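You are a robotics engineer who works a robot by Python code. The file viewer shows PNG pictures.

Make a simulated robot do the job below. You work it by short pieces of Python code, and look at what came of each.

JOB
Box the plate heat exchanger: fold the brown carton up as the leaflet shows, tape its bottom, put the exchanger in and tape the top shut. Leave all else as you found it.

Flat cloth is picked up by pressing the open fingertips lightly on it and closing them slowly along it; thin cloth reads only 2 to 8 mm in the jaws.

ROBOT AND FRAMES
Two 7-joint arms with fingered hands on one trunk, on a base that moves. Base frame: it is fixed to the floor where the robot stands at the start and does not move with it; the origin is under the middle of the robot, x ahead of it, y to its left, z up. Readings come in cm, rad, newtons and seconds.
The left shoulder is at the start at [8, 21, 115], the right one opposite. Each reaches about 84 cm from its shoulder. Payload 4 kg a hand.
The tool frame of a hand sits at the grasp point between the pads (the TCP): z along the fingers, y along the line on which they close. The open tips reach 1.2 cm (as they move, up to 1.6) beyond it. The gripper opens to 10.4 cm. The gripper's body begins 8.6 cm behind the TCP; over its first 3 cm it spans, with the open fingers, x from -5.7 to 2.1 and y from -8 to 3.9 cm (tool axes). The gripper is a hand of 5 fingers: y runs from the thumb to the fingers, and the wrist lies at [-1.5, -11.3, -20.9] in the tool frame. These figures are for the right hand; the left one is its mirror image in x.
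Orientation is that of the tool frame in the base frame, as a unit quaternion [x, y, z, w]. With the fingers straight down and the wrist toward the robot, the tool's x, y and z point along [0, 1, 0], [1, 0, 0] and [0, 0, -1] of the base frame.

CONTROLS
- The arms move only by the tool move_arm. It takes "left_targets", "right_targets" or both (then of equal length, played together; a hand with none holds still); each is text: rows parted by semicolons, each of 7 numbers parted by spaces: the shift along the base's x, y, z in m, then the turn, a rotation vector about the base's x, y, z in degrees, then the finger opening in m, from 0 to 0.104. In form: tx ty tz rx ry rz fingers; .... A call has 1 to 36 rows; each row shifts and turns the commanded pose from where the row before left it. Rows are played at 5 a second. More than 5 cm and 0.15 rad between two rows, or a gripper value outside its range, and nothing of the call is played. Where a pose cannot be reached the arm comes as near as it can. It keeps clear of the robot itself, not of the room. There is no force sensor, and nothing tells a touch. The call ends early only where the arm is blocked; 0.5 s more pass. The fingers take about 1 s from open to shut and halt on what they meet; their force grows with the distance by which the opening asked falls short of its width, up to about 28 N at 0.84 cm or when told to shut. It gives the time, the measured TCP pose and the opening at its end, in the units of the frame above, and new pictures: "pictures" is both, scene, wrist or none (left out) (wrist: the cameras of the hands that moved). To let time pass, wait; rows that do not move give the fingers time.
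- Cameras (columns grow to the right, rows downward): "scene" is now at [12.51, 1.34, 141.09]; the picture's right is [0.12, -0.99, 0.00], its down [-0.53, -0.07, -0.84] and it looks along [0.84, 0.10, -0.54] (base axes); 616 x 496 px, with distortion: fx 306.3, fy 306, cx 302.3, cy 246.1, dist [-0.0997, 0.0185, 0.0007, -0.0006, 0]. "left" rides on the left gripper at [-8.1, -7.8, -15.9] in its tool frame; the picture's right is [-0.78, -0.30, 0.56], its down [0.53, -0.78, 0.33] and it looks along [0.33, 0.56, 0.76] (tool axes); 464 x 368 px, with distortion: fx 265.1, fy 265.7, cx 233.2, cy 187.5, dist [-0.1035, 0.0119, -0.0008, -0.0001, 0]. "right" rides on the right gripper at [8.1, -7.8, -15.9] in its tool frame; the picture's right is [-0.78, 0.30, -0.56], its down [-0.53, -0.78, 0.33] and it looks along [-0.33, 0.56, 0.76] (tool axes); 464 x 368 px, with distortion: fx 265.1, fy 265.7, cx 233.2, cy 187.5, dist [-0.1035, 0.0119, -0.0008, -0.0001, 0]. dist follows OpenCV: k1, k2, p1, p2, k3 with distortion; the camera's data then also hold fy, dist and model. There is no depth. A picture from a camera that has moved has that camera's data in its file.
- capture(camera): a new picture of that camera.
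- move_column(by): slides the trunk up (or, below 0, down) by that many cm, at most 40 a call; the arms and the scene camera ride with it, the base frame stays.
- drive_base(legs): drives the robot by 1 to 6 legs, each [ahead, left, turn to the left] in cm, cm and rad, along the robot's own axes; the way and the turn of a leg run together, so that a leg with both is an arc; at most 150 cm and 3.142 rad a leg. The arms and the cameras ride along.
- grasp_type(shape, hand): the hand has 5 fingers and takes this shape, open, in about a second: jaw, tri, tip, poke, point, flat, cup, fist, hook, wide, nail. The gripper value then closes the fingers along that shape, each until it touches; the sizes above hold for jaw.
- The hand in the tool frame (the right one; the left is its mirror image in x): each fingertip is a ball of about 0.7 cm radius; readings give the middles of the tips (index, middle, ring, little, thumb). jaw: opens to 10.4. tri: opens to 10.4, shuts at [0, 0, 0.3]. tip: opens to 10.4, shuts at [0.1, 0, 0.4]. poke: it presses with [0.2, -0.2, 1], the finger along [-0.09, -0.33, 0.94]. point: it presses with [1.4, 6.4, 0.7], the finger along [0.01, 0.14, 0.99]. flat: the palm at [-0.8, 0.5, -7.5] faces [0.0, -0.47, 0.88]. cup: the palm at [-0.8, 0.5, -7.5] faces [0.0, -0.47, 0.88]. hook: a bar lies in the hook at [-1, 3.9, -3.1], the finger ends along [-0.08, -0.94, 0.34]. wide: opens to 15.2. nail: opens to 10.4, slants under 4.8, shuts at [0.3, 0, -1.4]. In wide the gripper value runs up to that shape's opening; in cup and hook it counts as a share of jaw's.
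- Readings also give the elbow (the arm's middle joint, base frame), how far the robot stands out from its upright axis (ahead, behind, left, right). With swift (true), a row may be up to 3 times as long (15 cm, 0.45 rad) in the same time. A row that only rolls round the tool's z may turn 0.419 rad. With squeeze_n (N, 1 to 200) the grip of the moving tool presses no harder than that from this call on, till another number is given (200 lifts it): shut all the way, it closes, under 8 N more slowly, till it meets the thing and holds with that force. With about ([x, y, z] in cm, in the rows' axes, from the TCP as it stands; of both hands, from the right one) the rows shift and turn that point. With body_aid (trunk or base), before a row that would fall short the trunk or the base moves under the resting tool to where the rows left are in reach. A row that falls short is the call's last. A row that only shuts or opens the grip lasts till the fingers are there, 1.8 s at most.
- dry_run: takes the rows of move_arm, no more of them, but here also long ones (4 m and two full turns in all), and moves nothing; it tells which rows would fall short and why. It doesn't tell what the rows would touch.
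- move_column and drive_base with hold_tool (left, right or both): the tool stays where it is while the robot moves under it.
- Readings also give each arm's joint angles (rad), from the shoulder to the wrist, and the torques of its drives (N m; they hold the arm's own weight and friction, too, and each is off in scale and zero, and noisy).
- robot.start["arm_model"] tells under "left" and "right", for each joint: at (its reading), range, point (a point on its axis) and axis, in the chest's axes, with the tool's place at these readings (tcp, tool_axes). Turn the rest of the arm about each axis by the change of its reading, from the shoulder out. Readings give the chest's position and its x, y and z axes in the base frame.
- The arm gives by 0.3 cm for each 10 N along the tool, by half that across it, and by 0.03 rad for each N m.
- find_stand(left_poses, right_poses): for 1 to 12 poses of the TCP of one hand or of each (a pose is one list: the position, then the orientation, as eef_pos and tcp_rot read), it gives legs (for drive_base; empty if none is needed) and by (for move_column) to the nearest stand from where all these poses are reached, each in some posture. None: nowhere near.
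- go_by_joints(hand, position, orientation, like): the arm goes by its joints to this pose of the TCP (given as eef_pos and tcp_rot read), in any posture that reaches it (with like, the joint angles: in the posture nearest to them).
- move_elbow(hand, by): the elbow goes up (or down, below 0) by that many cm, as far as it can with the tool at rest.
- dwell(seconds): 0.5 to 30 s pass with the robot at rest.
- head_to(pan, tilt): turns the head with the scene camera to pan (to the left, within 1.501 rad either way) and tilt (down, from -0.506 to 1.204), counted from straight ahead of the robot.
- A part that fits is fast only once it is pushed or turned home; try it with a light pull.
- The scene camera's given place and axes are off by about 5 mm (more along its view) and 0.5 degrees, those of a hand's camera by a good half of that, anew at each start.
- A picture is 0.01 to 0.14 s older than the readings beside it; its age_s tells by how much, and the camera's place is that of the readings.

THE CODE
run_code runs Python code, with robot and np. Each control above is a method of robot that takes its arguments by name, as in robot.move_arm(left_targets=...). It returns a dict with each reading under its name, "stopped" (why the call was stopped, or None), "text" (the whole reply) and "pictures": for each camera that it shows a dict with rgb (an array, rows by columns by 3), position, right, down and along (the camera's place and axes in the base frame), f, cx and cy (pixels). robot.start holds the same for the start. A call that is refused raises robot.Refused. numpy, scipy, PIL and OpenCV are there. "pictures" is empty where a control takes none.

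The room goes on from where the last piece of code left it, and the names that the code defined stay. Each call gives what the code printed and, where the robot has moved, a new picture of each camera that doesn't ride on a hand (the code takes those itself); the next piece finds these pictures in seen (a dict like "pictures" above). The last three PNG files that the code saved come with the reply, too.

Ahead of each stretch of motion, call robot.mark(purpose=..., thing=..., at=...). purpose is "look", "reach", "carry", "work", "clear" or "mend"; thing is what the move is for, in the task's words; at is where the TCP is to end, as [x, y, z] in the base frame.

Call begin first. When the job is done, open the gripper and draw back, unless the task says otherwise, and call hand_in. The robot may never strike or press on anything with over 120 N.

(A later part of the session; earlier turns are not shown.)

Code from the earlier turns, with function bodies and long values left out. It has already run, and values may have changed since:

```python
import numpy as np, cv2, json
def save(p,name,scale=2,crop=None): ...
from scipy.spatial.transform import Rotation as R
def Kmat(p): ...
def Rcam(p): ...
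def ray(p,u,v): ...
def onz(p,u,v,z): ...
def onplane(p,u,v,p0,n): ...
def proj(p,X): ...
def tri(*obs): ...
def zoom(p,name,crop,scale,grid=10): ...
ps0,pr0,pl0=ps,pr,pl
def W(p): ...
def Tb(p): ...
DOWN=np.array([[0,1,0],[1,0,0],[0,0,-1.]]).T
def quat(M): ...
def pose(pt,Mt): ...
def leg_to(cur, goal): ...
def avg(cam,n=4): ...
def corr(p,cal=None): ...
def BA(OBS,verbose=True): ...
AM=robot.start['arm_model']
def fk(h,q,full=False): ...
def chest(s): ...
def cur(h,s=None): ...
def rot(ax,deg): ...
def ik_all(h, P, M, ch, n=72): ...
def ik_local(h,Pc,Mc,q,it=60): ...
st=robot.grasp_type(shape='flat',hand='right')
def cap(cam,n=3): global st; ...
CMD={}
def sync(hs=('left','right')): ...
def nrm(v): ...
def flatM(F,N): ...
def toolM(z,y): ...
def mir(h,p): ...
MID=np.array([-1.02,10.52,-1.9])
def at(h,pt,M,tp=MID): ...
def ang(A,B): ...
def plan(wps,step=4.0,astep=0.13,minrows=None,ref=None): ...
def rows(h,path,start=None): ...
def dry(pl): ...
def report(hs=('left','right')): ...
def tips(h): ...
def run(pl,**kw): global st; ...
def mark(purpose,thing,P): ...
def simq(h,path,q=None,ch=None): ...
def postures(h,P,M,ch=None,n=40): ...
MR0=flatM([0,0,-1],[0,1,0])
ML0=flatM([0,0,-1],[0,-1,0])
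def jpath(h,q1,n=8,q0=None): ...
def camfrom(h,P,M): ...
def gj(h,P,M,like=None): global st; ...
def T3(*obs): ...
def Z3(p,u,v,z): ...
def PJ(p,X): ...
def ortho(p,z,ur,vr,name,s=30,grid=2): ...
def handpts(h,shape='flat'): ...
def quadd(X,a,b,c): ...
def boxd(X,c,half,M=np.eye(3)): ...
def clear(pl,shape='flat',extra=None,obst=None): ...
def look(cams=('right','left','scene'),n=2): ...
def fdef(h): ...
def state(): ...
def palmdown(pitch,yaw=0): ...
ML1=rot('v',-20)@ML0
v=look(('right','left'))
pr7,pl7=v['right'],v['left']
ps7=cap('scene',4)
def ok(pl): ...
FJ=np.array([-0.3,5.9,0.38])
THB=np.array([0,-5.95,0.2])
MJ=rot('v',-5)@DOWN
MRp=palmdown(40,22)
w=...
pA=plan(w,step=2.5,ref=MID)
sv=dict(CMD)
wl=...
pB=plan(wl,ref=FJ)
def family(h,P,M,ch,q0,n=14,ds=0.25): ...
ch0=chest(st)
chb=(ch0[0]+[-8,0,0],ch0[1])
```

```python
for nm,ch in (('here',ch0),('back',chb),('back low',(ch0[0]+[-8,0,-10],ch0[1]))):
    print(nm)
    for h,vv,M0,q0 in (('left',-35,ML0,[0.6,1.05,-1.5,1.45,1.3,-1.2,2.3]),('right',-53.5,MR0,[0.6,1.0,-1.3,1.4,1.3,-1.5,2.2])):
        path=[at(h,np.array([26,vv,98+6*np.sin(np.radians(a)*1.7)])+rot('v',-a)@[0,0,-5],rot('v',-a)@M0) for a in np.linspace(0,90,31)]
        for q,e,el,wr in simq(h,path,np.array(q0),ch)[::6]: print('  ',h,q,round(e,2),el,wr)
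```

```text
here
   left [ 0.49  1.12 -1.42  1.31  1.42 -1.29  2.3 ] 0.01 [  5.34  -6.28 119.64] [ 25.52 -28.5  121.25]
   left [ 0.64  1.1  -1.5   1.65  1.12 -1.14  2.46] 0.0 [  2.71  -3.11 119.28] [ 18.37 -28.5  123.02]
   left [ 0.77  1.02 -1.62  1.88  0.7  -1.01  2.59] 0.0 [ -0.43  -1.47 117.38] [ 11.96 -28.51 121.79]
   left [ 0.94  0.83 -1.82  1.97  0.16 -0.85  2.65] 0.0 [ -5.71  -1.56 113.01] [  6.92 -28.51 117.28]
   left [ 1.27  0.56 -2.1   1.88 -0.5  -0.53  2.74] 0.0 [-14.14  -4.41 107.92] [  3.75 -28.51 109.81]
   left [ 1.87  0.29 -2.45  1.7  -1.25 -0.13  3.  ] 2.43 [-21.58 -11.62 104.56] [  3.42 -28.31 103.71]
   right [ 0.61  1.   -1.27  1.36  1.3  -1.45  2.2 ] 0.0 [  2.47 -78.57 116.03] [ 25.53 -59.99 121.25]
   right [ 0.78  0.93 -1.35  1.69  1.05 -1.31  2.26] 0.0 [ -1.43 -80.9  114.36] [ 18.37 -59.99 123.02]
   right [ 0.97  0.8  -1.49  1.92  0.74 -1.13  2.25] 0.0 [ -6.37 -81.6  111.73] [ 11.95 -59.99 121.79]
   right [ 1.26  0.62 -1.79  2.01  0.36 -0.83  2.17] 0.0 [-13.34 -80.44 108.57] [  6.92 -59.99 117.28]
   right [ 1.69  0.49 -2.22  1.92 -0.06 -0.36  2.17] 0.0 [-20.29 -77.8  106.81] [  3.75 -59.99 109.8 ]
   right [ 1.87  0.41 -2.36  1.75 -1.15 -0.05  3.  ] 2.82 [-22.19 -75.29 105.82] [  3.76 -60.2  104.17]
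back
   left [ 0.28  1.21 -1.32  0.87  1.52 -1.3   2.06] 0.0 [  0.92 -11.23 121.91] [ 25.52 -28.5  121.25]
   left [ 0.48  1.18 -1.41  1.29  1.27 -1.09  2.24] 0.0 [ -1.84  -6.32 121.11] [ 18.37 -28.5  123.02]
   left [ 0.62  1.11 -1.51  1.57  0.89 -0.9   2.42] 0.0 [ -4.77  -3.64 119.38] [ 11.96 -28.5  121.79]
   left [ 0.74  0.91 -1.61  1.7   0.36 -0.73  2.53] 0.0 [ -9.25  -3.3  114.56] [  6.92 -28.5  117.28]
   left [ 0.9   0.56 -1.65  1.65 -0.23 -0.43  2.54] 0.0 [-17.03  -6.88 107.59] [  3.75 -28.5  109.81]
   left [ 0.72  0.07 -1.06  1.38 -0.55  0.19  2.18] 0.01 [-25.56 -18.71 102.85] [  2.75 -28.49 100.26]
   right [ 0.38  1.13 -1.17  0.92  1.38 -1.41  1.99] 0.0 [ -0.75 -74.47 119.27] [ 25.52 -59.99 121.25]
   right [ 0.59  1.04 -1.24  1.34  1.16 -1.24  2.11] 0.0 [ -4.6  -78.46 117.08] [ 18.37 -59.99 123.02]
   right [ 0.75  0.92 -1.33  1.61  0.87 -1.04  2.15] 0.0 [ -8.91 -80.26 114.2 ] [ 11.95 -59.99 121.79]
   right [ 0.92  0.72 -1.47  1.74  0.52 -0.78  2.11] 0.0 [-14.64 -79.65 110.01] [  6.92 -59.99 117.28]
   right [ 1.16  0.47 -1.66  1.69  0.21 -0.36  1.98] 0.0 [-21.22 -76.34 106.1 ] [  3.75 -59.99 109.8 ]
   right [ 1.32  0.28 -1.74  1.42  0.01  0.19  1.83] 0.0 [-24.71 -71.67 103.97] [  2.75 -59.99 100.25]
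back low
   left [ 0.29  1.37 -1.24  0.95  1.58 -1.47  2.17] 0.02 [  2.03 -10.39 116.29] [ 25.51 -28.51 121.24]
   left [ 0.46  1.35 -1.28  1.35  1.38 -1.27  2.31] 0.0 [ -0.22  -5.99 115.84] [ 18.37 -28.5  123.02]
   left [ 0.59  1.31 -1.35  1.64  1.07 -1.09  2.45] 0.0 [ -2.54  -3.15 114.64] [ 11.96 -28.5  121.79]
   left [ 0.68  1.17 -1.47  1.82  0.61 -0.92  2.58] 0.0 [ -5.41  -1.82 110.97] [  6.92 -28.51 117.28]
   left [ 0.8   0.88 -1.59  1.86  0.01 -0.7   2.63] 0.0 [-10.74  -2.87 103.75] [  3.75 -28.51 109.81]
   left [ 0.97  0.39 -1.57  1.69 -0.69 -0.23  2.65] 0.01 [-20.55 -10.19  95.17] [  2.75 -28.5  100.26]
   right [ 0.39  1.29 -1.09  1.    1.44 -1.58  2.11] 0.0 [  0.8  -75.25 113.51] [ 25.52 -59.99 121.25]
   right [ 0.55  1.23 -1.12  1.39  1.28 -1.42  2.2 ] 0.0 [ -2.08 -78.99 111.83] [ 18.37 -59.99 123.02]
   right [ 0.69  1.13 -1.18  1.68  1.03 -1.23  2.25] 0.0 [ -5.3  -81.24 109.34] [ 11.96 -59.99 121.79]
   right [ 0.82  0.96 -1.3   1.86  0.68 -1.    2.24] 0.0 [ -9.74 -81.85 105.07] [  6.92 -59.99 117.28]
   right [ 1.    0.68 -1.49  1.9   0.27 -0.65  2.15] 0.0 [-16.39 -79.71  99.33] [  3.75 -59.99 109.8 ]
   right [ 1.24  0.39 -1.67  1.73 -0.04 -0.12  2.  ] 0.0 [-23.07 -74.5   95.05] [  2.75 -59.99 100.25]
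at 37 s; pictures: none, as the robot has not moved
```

```python
pA=plan({'left':[at('left',[28.3,-47.5,92],rot('z',-18)@ML1)]},step=2.2,ref=MID)
mark('clear','brown carton',pA['left'][-1][0])
if ok(pA):
    run(pA)
    mark('reach','brown carton',at('left',[23.6,-43.6,90.2],MJ,FJ)[0])
    st=robot.drive_base(legs=[[-8,0,0]]); st=robot.grasp_type(shape='jaw',hand='left'); sync(); report(); print(chest(st)[0]); print(tips('left'),tips('right')[1])
    w={'right':[at('right',[7.3,-54,88.8],palmdown(38,12)),at('right',[9.3,-54.5,88.3],MRp)],'left':[at('left',[24,-44.5,93],rot('z',28)@rot('v',-5)@DOWN,FJ),at('left',[24,-43.6,90.2],MJ,FJ)]}
    p=plan(w); clear(p,{'left':'jaw','right':'flat'}); print(ok(p))
    print([ (P+M@mir('left',THB)).round(1).tolist() for P,M,g in p['left']]); print([ (P+M@mir('left',FJ)).round(1).tolist() for P,M,g in p['left']])
```

```text
dry [3] every row is in reach
left fingertips at the last pose, as now bent (base frame): [[95.0, 1.9, 93.8], [93.3, 1.8, 91.9], [90.8, 1.8, 92.1], [87.9, 1.7, 93.7], [96.1, 2.1, 99.0]]
left tcp [ 24.32 -53.19 100.25] err [-0.11  0.03  0.02] rot [0.53 0.11 0.07] w 0.0 elbow [  7.6  -11.13 119.01] q [0.284, 1.096, -1.518, 1.374, 1.199, -0.993, 2.227]
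left tcp [ 16.35 -53.44 100.21] err [0. 0. 0.] rot [0. 0. 0.] w 9.71 elbow [ -0.45 -10.96 119.12] q [0.284, 1.096, -1.52, 1.374, 1.197, -0.991, 2.227]
right tcp [ -6.35 -52.61  87.61] err [0. 0. 0.] rot [0. 0. 0.] w 0.0 elbow [-12.1  -83.65 115.07] q [0.993, 0.878, -2.56, 2.101, -0.094, -1.412, 1.756]
[-32.68 -41.77 132.94]
[[ 19.48 -51.6   95.33]
 [ 17.93 -51.21  94.65]
 [ 16.76 -50.08  93.85]
 [ 15.24 -48.13  94.75]
 [ 14.55 -55.83 104.65]] [  4.54 -53.6   88.43]
right {'leaflet': (22.4, 13, [-3.0, 10.0, -2.0]), 'exch': (36.6, 1, [4.0, 6.0, -5.0]), 'table': (1.5, 13, [-1.0, 11.0, -2.0])}
left {'leaflet': (23.3, 9, [-8.0, -8.0, -16.0]), 'exch': (25.1, 13, [4.0, 2.0, -8.0]), 'table': (10.7, 13, [4.0, 2.0, -8.0])}
dry [14, 14] every row is in reach
left fingertips at the last pose, as now bent (base frame): [[88.1, 3.2, 90.4], [87.7, 4.9, 90.2], [87.1, 6.4, 90.6], [86.1, 7.8, 92.6], [77.2, -0.7, 89.3]]
right fingertips at the last pose, as now bent (base frame): [[76.0, -10.3, 89.1], [78.2, -11.3, 88.5], [79.2, -13.5, 89.1], [79.2, -16.5, 90.7], [71.5, -10.6, 92.2]]
True
[[14.0, -55.7, 103.9], [14.1, -55.6, 102.7], [14.2, -55.3, 101.4], [14.2, -55.0, 100.1], [14.1, -54.5, 98.8], [14.1, -53.8, 97.4], [14.0, -53.1, 96.1], [13.9, -52.3, 94.8], [13.8, -51.3, 93.4], [13.7, -50.3, 92.1], [13.3, -48.9, 91.4], [12.9, -47.3, 90.7], [12.5, -45.6, 90.0], [12.2, -43.9, 89.3]]
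[[19.5, -50.7, 94.6], [20.3, -49.9, 94.3], [21.0, -49.1, 94.0], [21.7, -48.3, 93.8], [22.3, -47.6, 93.6], [22.8, -46.9, 93.5], [23.2, -46.2, 93.3], [23.6, -45.6, 93.2], [23.8, -45.0, 93.1], [24.0, -44.5, 93.0], [24.3, -44.3, 92.3], [24.3, -44.1, 91.6], [24.2, -43.9, 90.9], [24.0, -43.6, 90.2]]
at 41 s; pictures: scene
```

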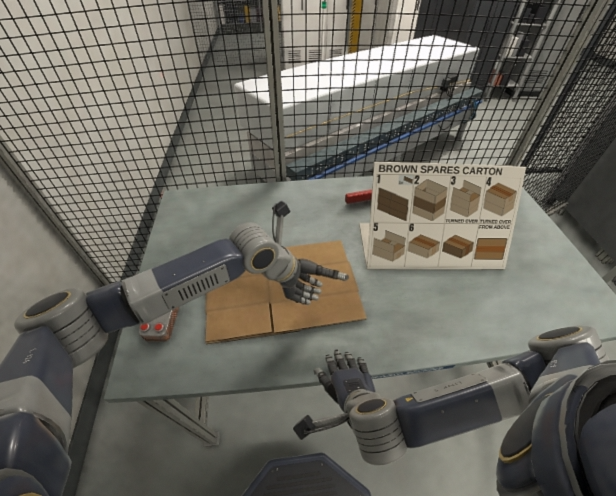

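```python
run(p); v=look(('right','left')); print(tips('left'))
pr8,pl8=v['right'],v['left']
```

```text
right tcp [ -1.15 -57.57  88.74] err [-0.16 -0.02  0.13] rot [-0.08 -0.1   0.22] w 0.0 elbow [ -9.24 -87.42 126.36] q [0.969, 1.304, -2.438, 2.053, 0.309, -0.853, 1.367]
left tcp [ 17.97 -43.78  89.97] err [-0.11  0.12 -0.09] rot [-0.12 -0.09 -0.04] w 9.83 elbow [  3.99 -17.48 127.25] q [0.04, 1.34, -2.175, 1.396, 0.538, -1.061, 1.963]
[[ 23.7  -44.38  90.16]
 [ 23.91 -42.69  90.17]
 [ 23.99 -41.11  90.47]
 [ 23.5  -39.43  92.36]
 [ 12.07 -43.79  89.29]]
at 45 s; pictures: scene, r.png, l.png
```

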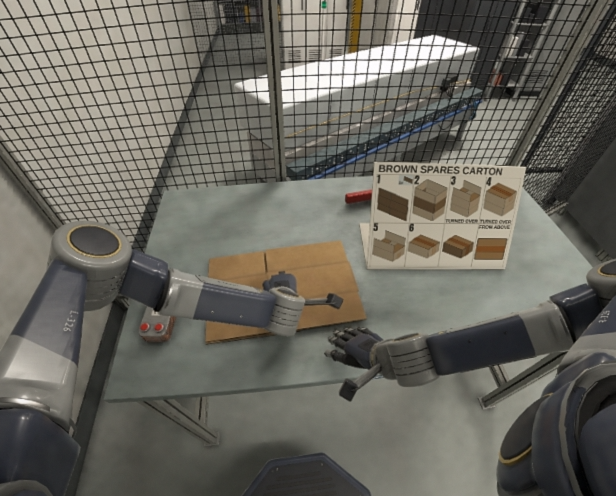

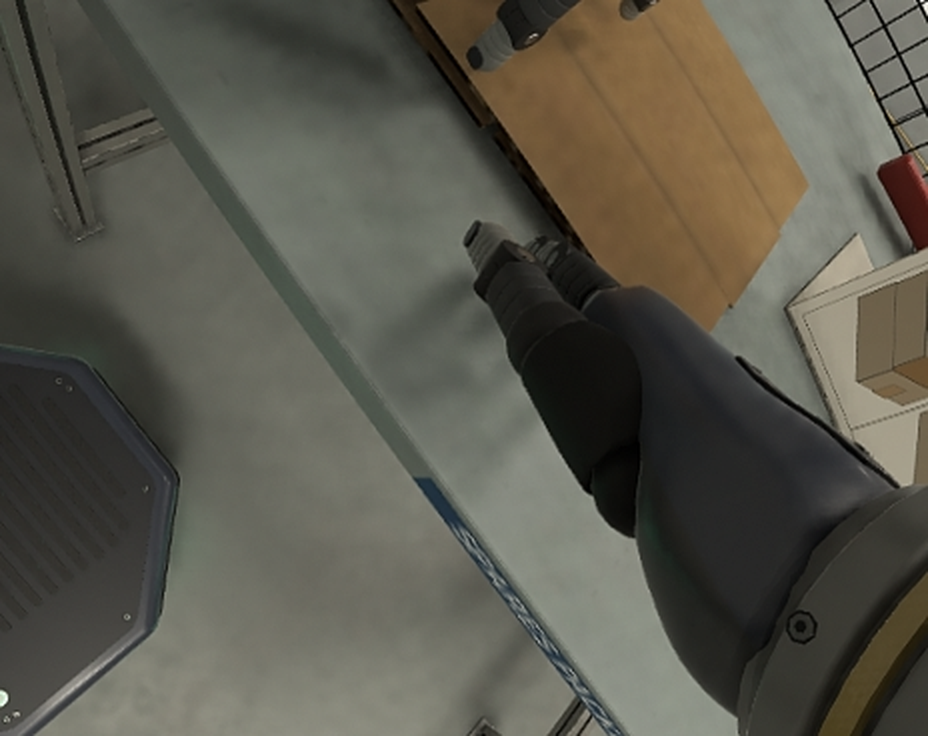

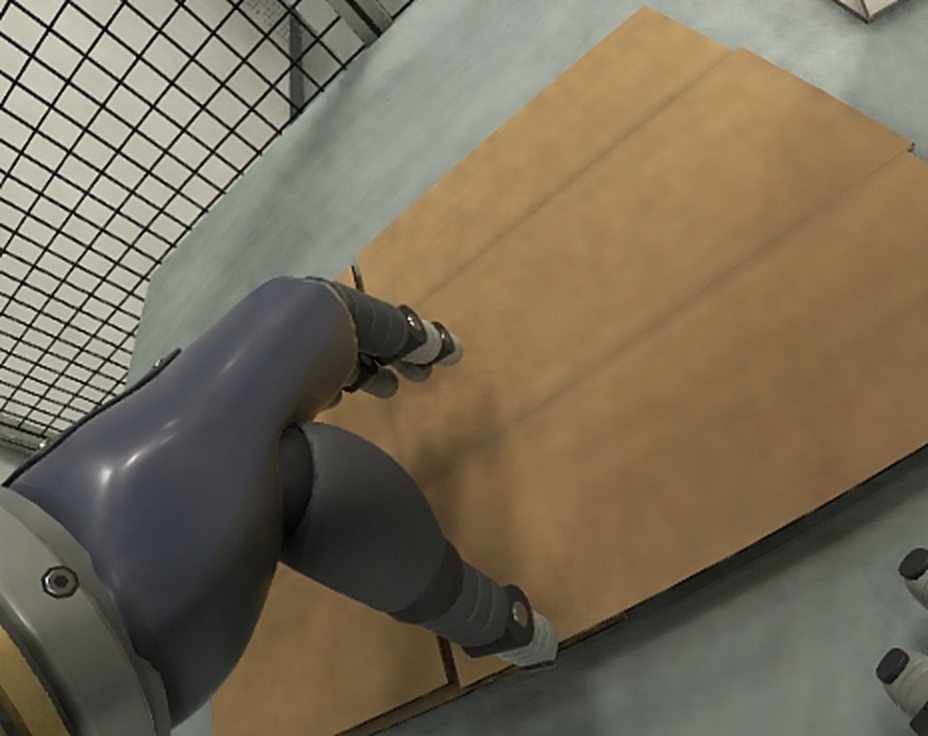

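```python
print(Z3(pl8,280,321,87.35),Z3(pl8,229.5,342,87.35),Z3(pl8,440,233.5,87.35),Z3(pr8,208,2,87.35),Z3(pr8,280,107,87.35))
print(T3((pl8,229.5,342),(pr8,208,2)))
p=plan({'left':[at('left',[23.3,-43.6,87.65],MJ,FJ)]},step=0.7)
mark('work','brown carton',p['left'][-1][0]); run(p); print(tips('left'),st['left_joint torques'])
v=look(('left','right'))
```

```text
[ 12.23 -43.96  87.35] [ 12.22 -39.59  87.35] [ 12.77 -54.99  87.35] [ 11.81 -39.76  87.35] [ 12.06 -51.92  87.35]
(array([ 12.26, -39.43,  86.99]), [0.09, 0.09])
left tcp [ 17.28 -43.76  87.61] err [-0.11  0.14  0.1 ] rot [ 0.05 -0.95  0.06] w 9.62 elbow [  3.88 -18.16 125.81] q [0.019, 1.279, -2.206, 1.351, 0.471, -1.051, 2.018]
[[ 23.   -44.35  87.88]
 [ 23.28 -42.66  87.9 ]
 [ 23.27 -41.08  88.21]
 [ 22.75 -39.4   90.1 ]
 [ 11.32 -43.75  86.88]] [-0.28, 10.36, 0.66, 0.74, 0.06, 0.09, 0.06]
at 48 s; pictures: scene, l.png, r.png
```

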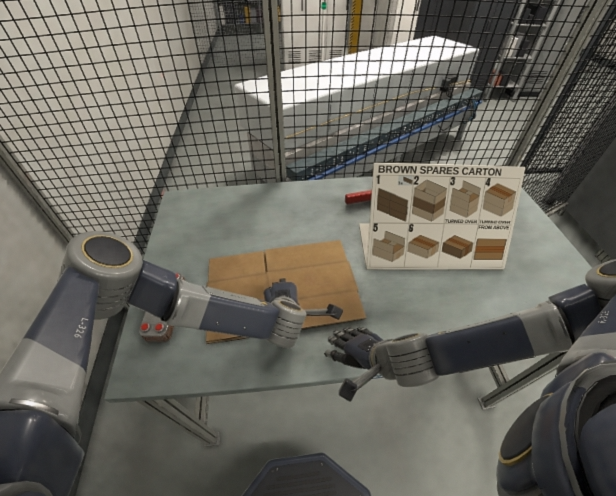

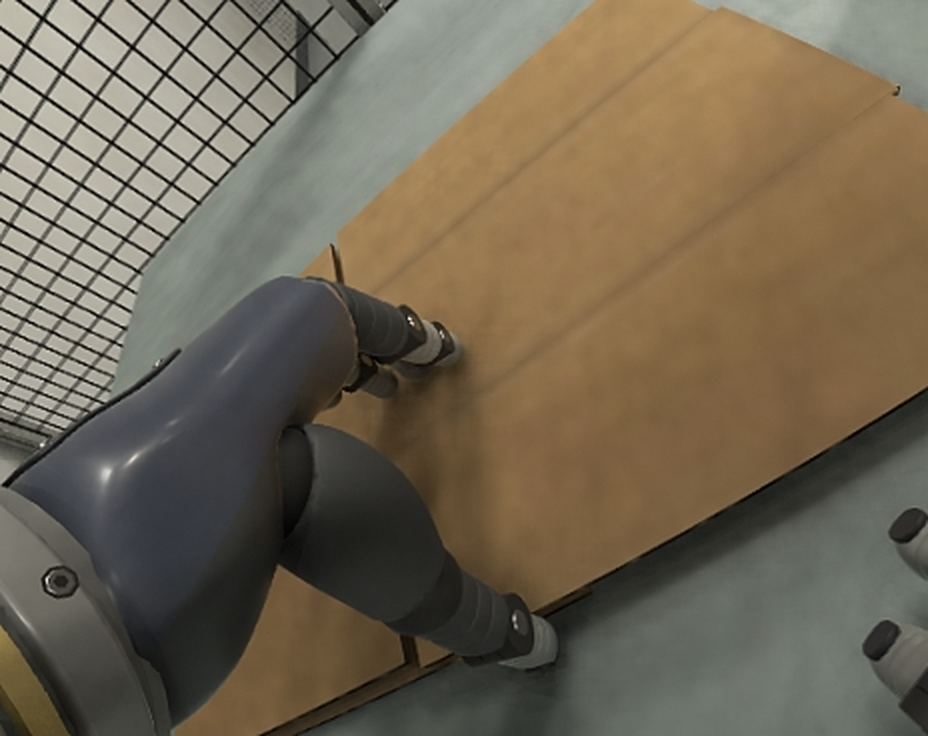

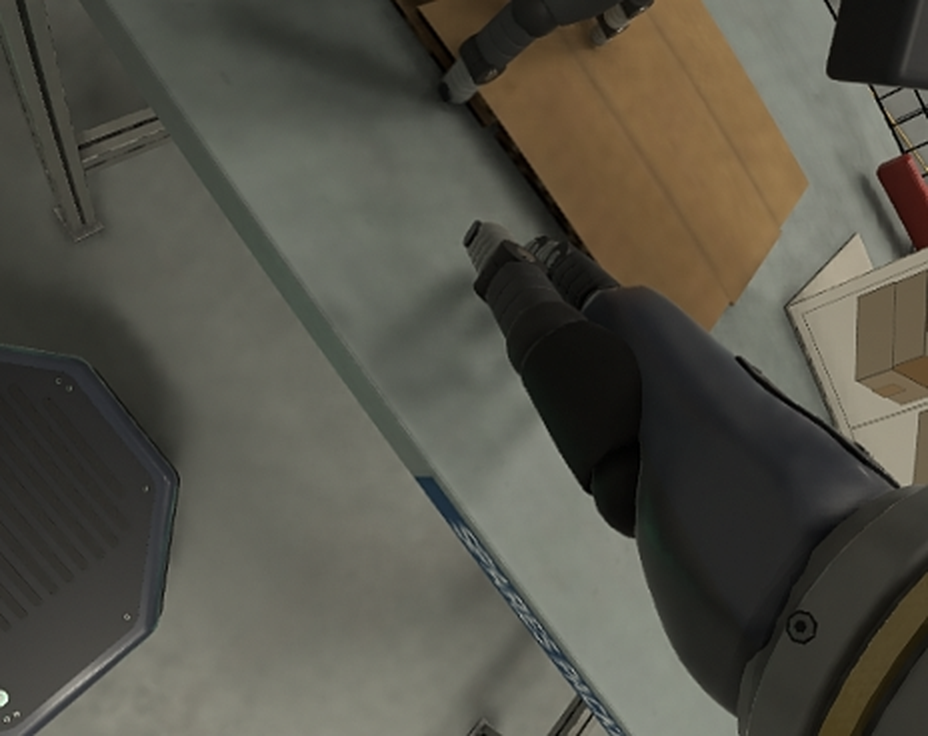

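```python
P,M=CMD['left']
run({'left':[(P,M,0.088)]},squeeze_n=10); print(tips('left'),st['left_joint torques'])
p=plan({'left':[at('left',[23.3,-43.6,87.6],rot('v',15)@MJ,FJ)]},astep=0.07,ref=FJ)
if ok(p): run(p)
print(tips('left'),st['left_joint torques'])
v=look(('left','right'))
```

```text
left tcp [ 17.6  -43.87  87.78] err [0.21 0.03 0.27] rot [ 0.05 -0.94 -0.03] w 9.31 elbow [  3.88 -18.16 125.81] q [0.019, 1.281, -2.204, 1.349, 0.475, -1.051, 2.012]
[[ 22.81 -44.5   87.9 ]
 [ 23.53 -42.81  88.15]
 [ 22.74 -41.16  88.27]
 [ 22.55 -39.59  89.88]
 [ 11.64 -43.86  87.05]] [0.01, 10.19, 0.52, 2.07, 0.57, 0.19, -0.04]
dry [4] every row is in reach
left fingertips at the last pose, as now bent (base frame): [[86.9, 2.8, 87.7], [86.9, 4.6, 87.7], [85.8, 5.9, 88.1], [85.4, 7.4, 89.7], [76.4, -0.6, 89.9]]
left tcp [ 17.92 -43.66  89.24] err [0.37 0.24 0.24] rot [ 0.05 -1.19 -0.17] w 8.81 elbow [  4.27 -17.49 127.84] q [0.047, 1.377, -2.114, 1.271, 0.93, -0.939, 1.625]
[[ 22.32 -44.21  88.03]
 [ 23.43 -42.58  88.15]
 [ 23.02 -40.97  88.4 ]
 [ 23.07 -39.32  89.94]
 [ 13.79 -43.68  89.36]] [-0.85, 9.87, 0.69, 2.05, 0.87, 0.13, -0.03]
at 52 s; pictures: scene, l.png, r.png
```

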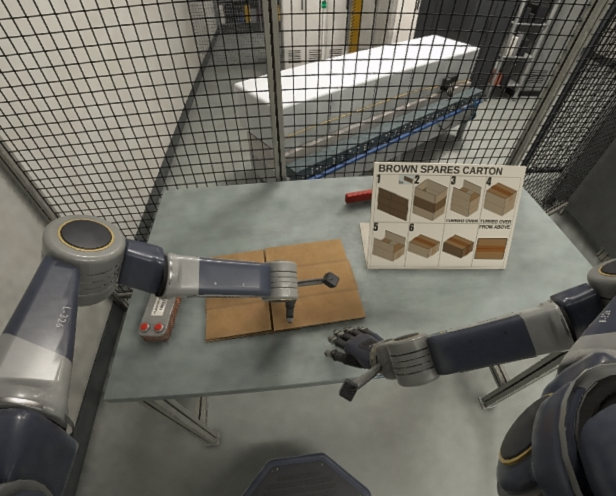

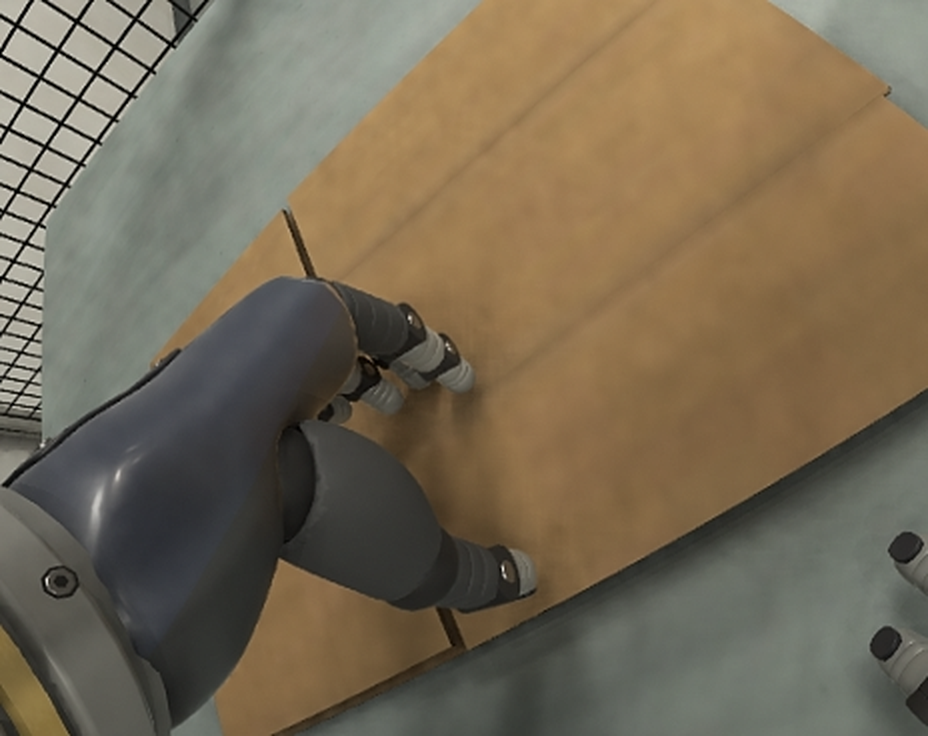

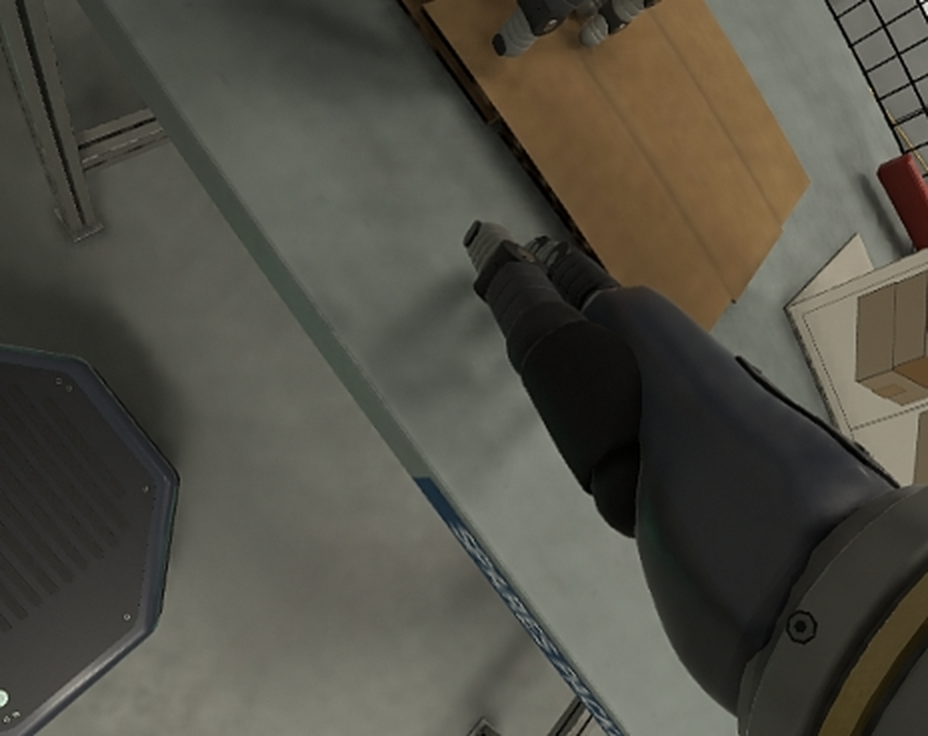

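```python
pl9,pr9=cap('left',6),cap('right',6)
def gam(p,g=0.6):
    q=dict(p); q['rgb']=(255*(p['rgb']/255.)**g).astype(np.uint8); return q
zoom(gam(pr9),'a.png',(220,95,300,155),14,10); zoom(gam(pl9),'b.png',(415,250,464,368),9,10); zoom(gam(pr9),'c.png',(190,0,330,110),8,10)
print(PJ(pr9,tips('right')),PJ(pl9,tips('right')),PJ(pr9,tips('left')))
print(Tb(pl9['position']),Tb(pr9['position']),tips('right'))
```

```text
[[270.87 126.34]
 [287.47 135.71]
 [306.21 154.73]
 [329.85 183.71]
 [249.43 121.67]] [[455.51 326.57]
 [464.66 278.39]
 [511.79 252.32]
 [617.82 242.08]
 [502.74 472.14]] [[296.77  14.2 ]
 [294.73  -0.13]
 [286.61 -12.8 ]
 [287.36 -35.24]
 [256.13  18.05]]
[ 12.4  -51.75 106.1 ] [ -8.24 -51.7  105.98] [[  7.74 -52.69  89.21]
 [  9.44 -54.37  88.6 ]
 [  9.6  -56.77  89.14]
 [  8.43 -59.65  90.79]
 [  3.39 -51.3   92.26]]
at 52 s; pictures: a.png, b.png, c.png
```

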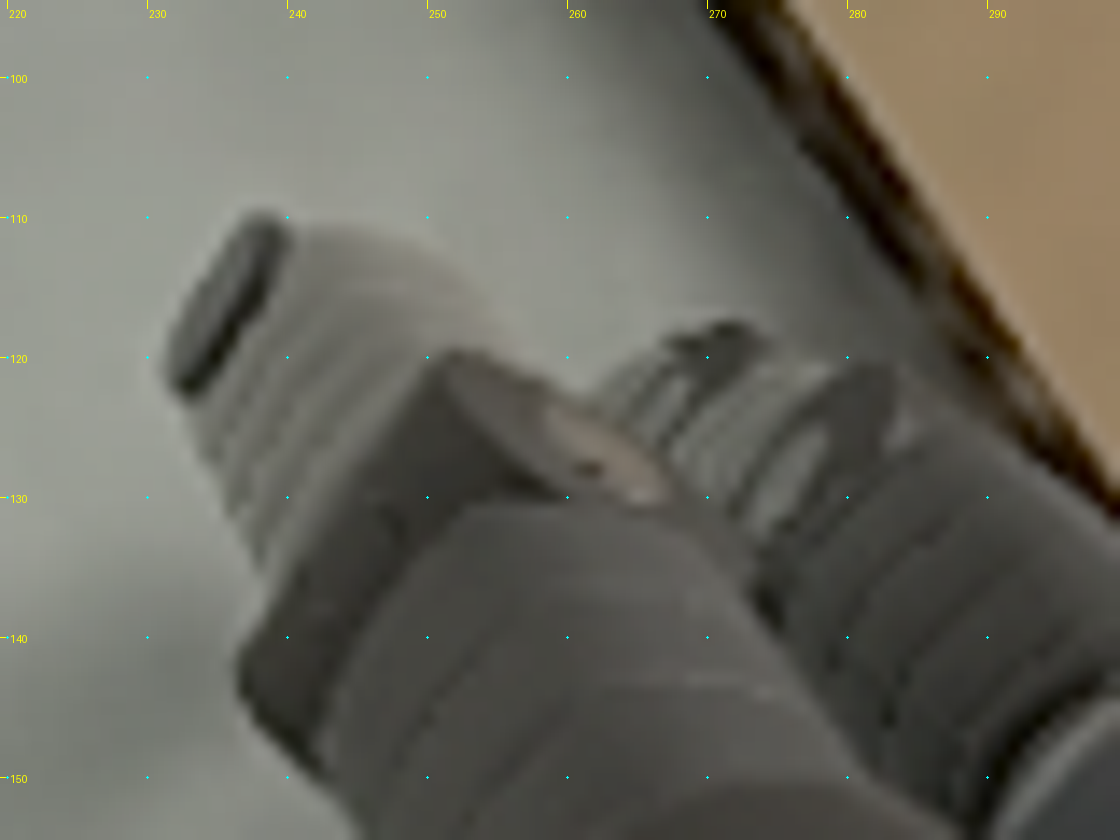

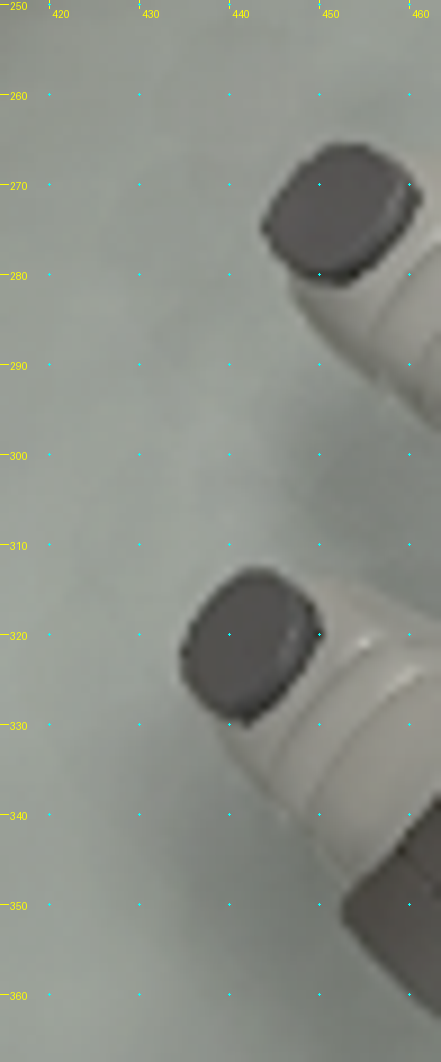

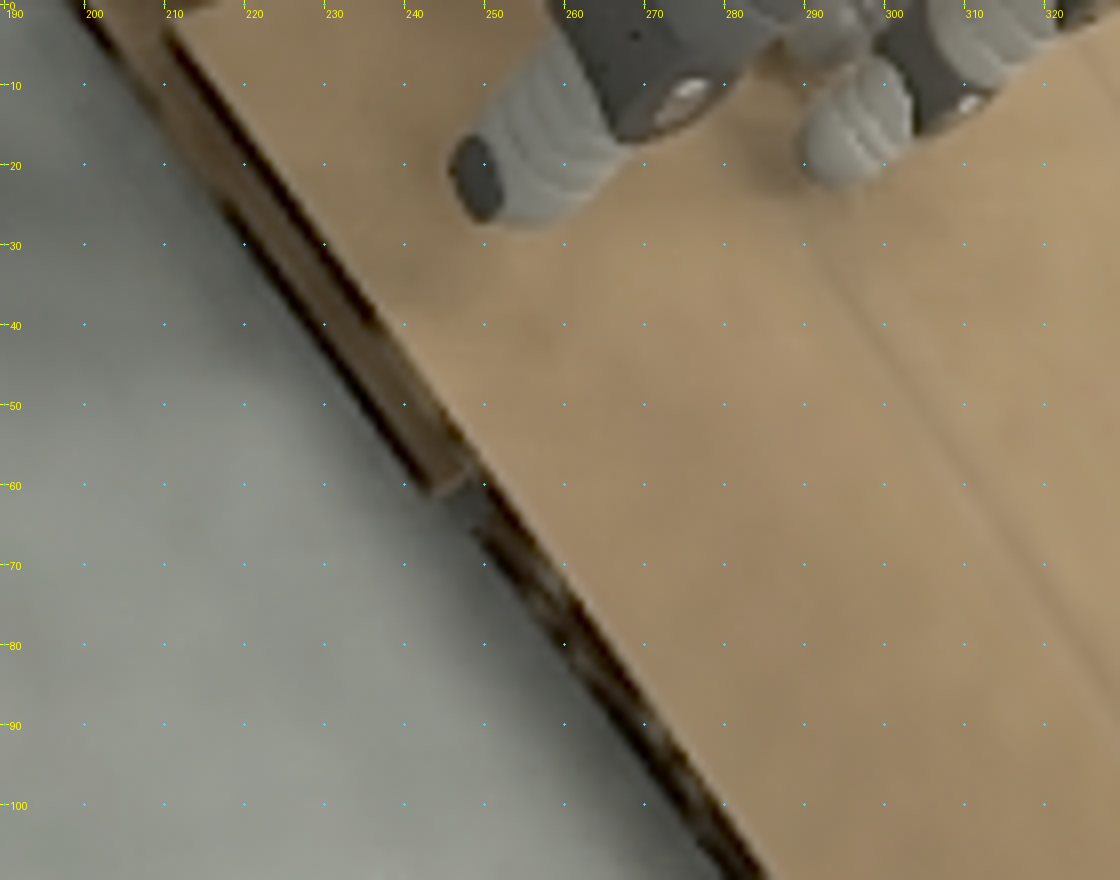

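```python
MJ2=rot('v',-6.5)@DOWN
w={'left':[(*at('left',[23.4,-44.2,89.2],rot('v',8)@MJ2,FJ),0.102),(*at('left',[23.4,-47.7,88.9],MJ2,FJ),0.104),(*at('left',[23.45,-47.7,87.5],MJ2,FJ),0.104)]}
p=plan(w,step=[1.5,1.5,0.6],ref=FJ); mark('mend','brown carton',p['left'][-1][0])
if ok(p): run(p)
print(tips('left'),st['left_joint torques'])
P,M=CMD['left']
run({'left':[(P,M,0.088)]},squeeze_n=22); print(tips('left'),st['left_joint torques'],st['left_fingertips'])
v=look(('left','right')); zoom(gam(v['right']),'r.png',(190,0,330,130),8,10)
```

```text
dry [8] every row is in reach
left fingertips at the last pose, as now bent (base frame): [[87.8, -1.3, 87.2], [88.2, 0.7, 87.5], [87.3, 2.1, 87.8], [86.3, 3.4, 89.2], [79.7, -3.7, 86.2]]
left tcp [ 17.58 -47.9   87.62] err [0.04 0.1  0.41] rot [ 0.33 -1.07  0.01] w 9.76 elbow [  3.68 -22.66 124.93] q [-0.127, 1.278, -2.182, 1.248, 0.529, -1.082, 2.028]
[[ 23.23 -48.51  88.07]
 [ 23.55 -46.85  88.14]
 [ 23.41 -45.12  88.27]
 [ 22.93 -43.6   90.18]
 [ 11.8  -47.92  86.66]] [-0.37, 10.19, 0.15, 0.41, 0.23, 0.38, 0.0]
left tcp [ 17.67 -48.06  87.6 ] err [ 0.13 -0.06  0.39] rot [ 0.35 -0.9   0.08] w 9.54 elbow [  3.5  -22.66 124.96] q [-0.127, 1.279, -2.18, 1.248, 0.531, -1.079, 2.026]
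[[ 22.77 -48.68  87.73]
 [ 23.44 -46.84  88.07]
 [ 22.71 -45.39  88.26]
 [ 22.32 -43.83  89.72]
 [ 11.93 -48.09  86.64]] [0.48, 9.62, -0.03, 1.1, 0.56, 0.31, -0.1] [[-0.63, 5.07, 0.52], [1.21, 5.78, 0.28], [2.66, 5.08, 0.01], [4.23, 4.89, -1.48], [-0.03, -5.82, 0.21]]
at 55 s; pictures: scene, l.png, r.png
```

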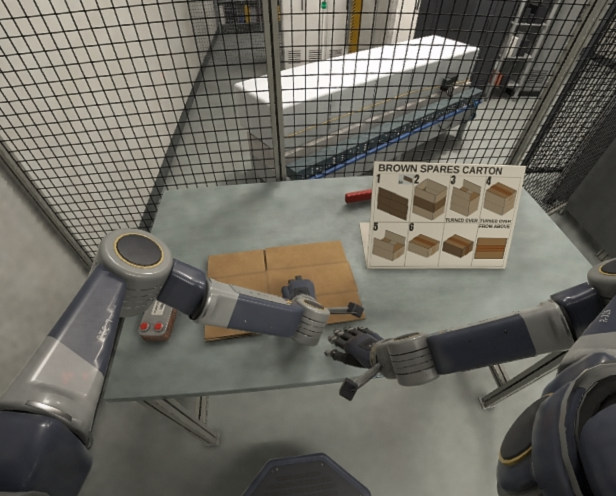

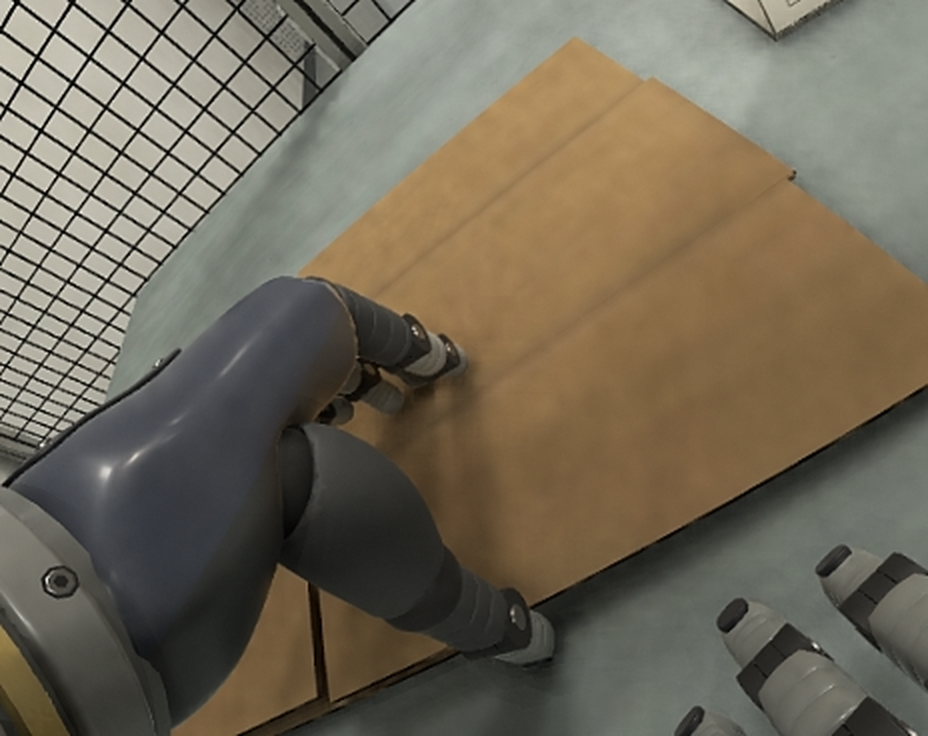

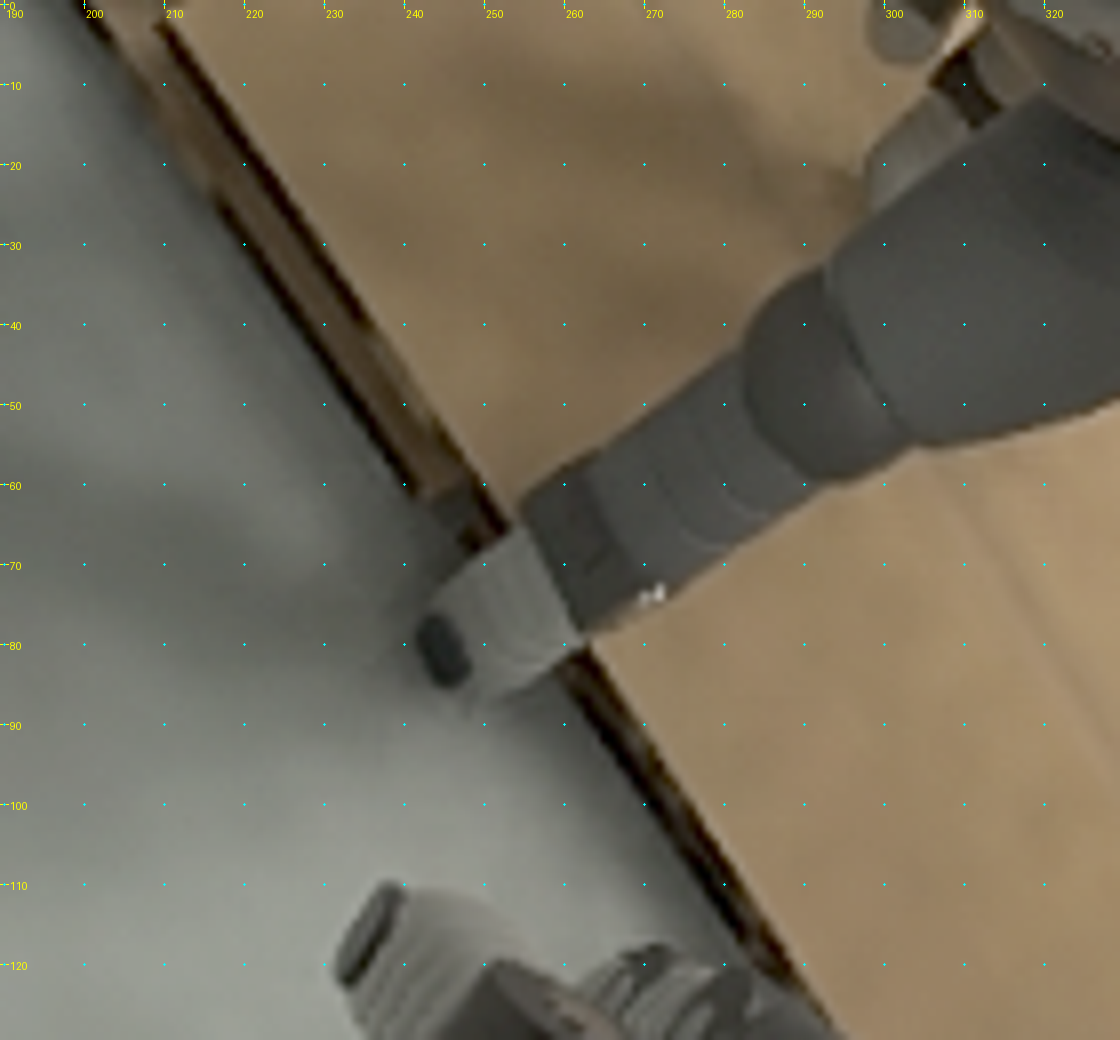

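```python
p=plan({'left':[at('left',[23.9,-47.7,87.4],rot('v',1)@MJ2,FJ),at('left',[24.0,-47.7,87.4],rot('v',7)@MJ2,FJ)]},astep=0.04,ref=FJ)
run(p); print(tips('left'),st['left_joint torques'],st['left_fingertips'])
v=look(('left','right')); zoom(gam(v['right']),'r.png',(190,0,330,130),8,10)
```

```text
left tcp [ 18.27 -47.97  88.26] err [0.17 0.03 0.43] rot [-0.05 -1.65 -0.54] w 8.35 elbow [  4.07 -21.62 125.97] q [-0.096, 1.311, -2.126, 1.213, 0.689, -1.004, 1.854]
[[ 23.16 -48.69  87.79]
 [ 23.29 -46.96  87.99]
 [ 23.04 -45.29  88.23]
 [ 23.09 -43.72  89.85]
 [ 13.84 -47.95  87.81]] [0.28, 9.25, -0.08, 1.31, 0.92, 0.12, 0.0] [[-0.67, 4.89, 0.57], [1.06, 5.0, 0.37], [2.73, 4.74, 0.12], [4.3, 4.81, -1.5], [-0.02, -4.44, 0.36]]
at 57 s; pictures: scene, l.png, r.png
```

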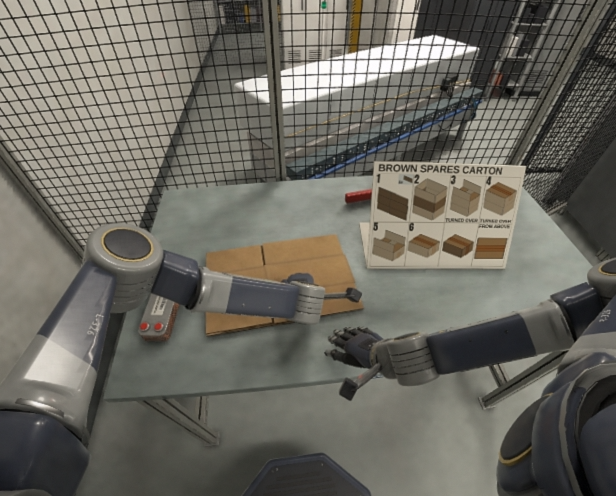

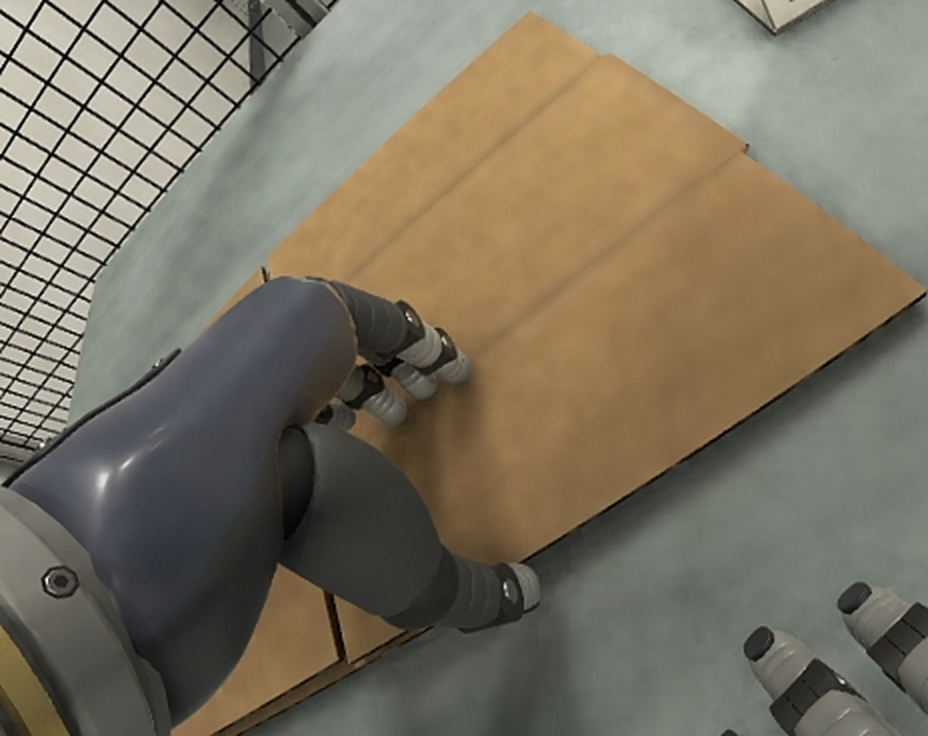

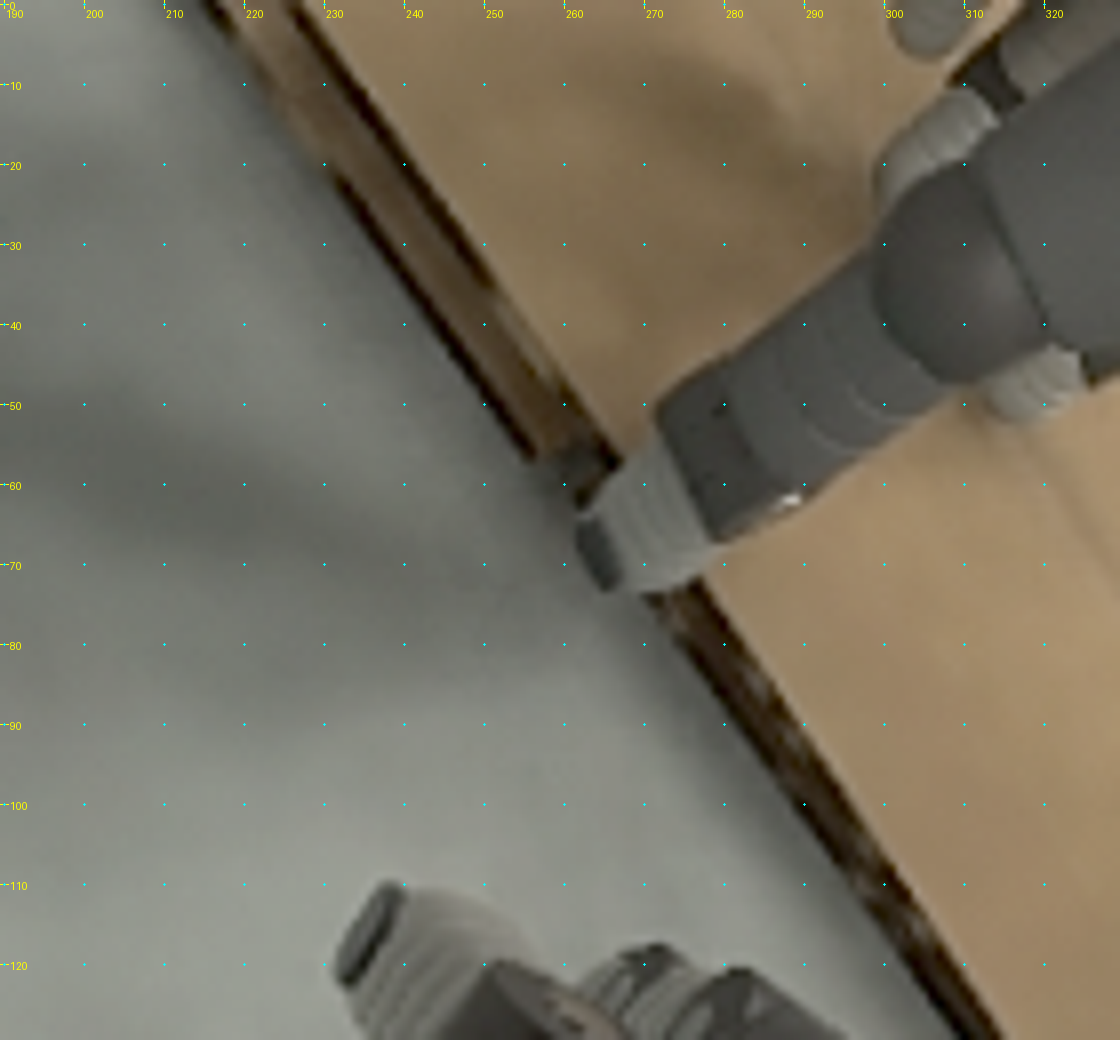

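```python
pl10,pr10=v['left'],v['right']
def intool(p,h,s,u,v_,x):
    P0,M0=np.array(s[h+'_eef_pos']),R.from_quat(s[h+'_tcp_rot']).as_matrix()
    X=onplane(corr(p),u,v_,P0+M0@[x,0,0],M0[:,0]); return M0.T@(X-P0)
for n,u,v_,x in [('thumb tip',198,318,0),('thumb IP',206.5,303.5,0.9),('nail',197,330,0),('thumb MP',258,272,0),('idx tip',242,176,0.6),('idx DIP',249,171,1.3),('idx PIP',257,163,1.4)]:
    print(n,intool(pr0,'right',robot.start,u,v_,x))
for n,u,v_,x in [('flat idx tip',270.9,126.3,1.1),('flat idx nail',270,119,1.1),('flat idx DIP',270,126,1.8),('flat idx PIP',278,128,1.9)]:
    print(n,intool(pr10,'right',st,u,v_,x))
zoom(gam(pr0),'a.png',(170,130,330,345),5,10)
zoom(gam(pl7),'b.png',(80,315,140,368),14,10)
zoom(gam(pr7),'c.png',(255,0,330,55),14,10)
```

```text
thumb tip [-0.   -5.9   1.46]
thumb IP [ 0.9  -5.22 -0.78]
nail [ 0.   -6.66  1.03]
thumb MP [ 0.   -3.06 -3.85]
idx tip [0.6  6.23 1.24]
idx DIP [ 1.3   5.08 -1.16]
idx PIP [ 1.4   5.3  -2.22]
flat idx tip [ 1.1   9.67 -2.52]
flat idx nail [ 1.1  11.15 -1.95]
flat idx DIP [ 1.8   8.17 -3.64]
flat idx PIP [ 1.9   6.74 -5.06]
at 57 s; pictures: a.png, b.png, c.png
```

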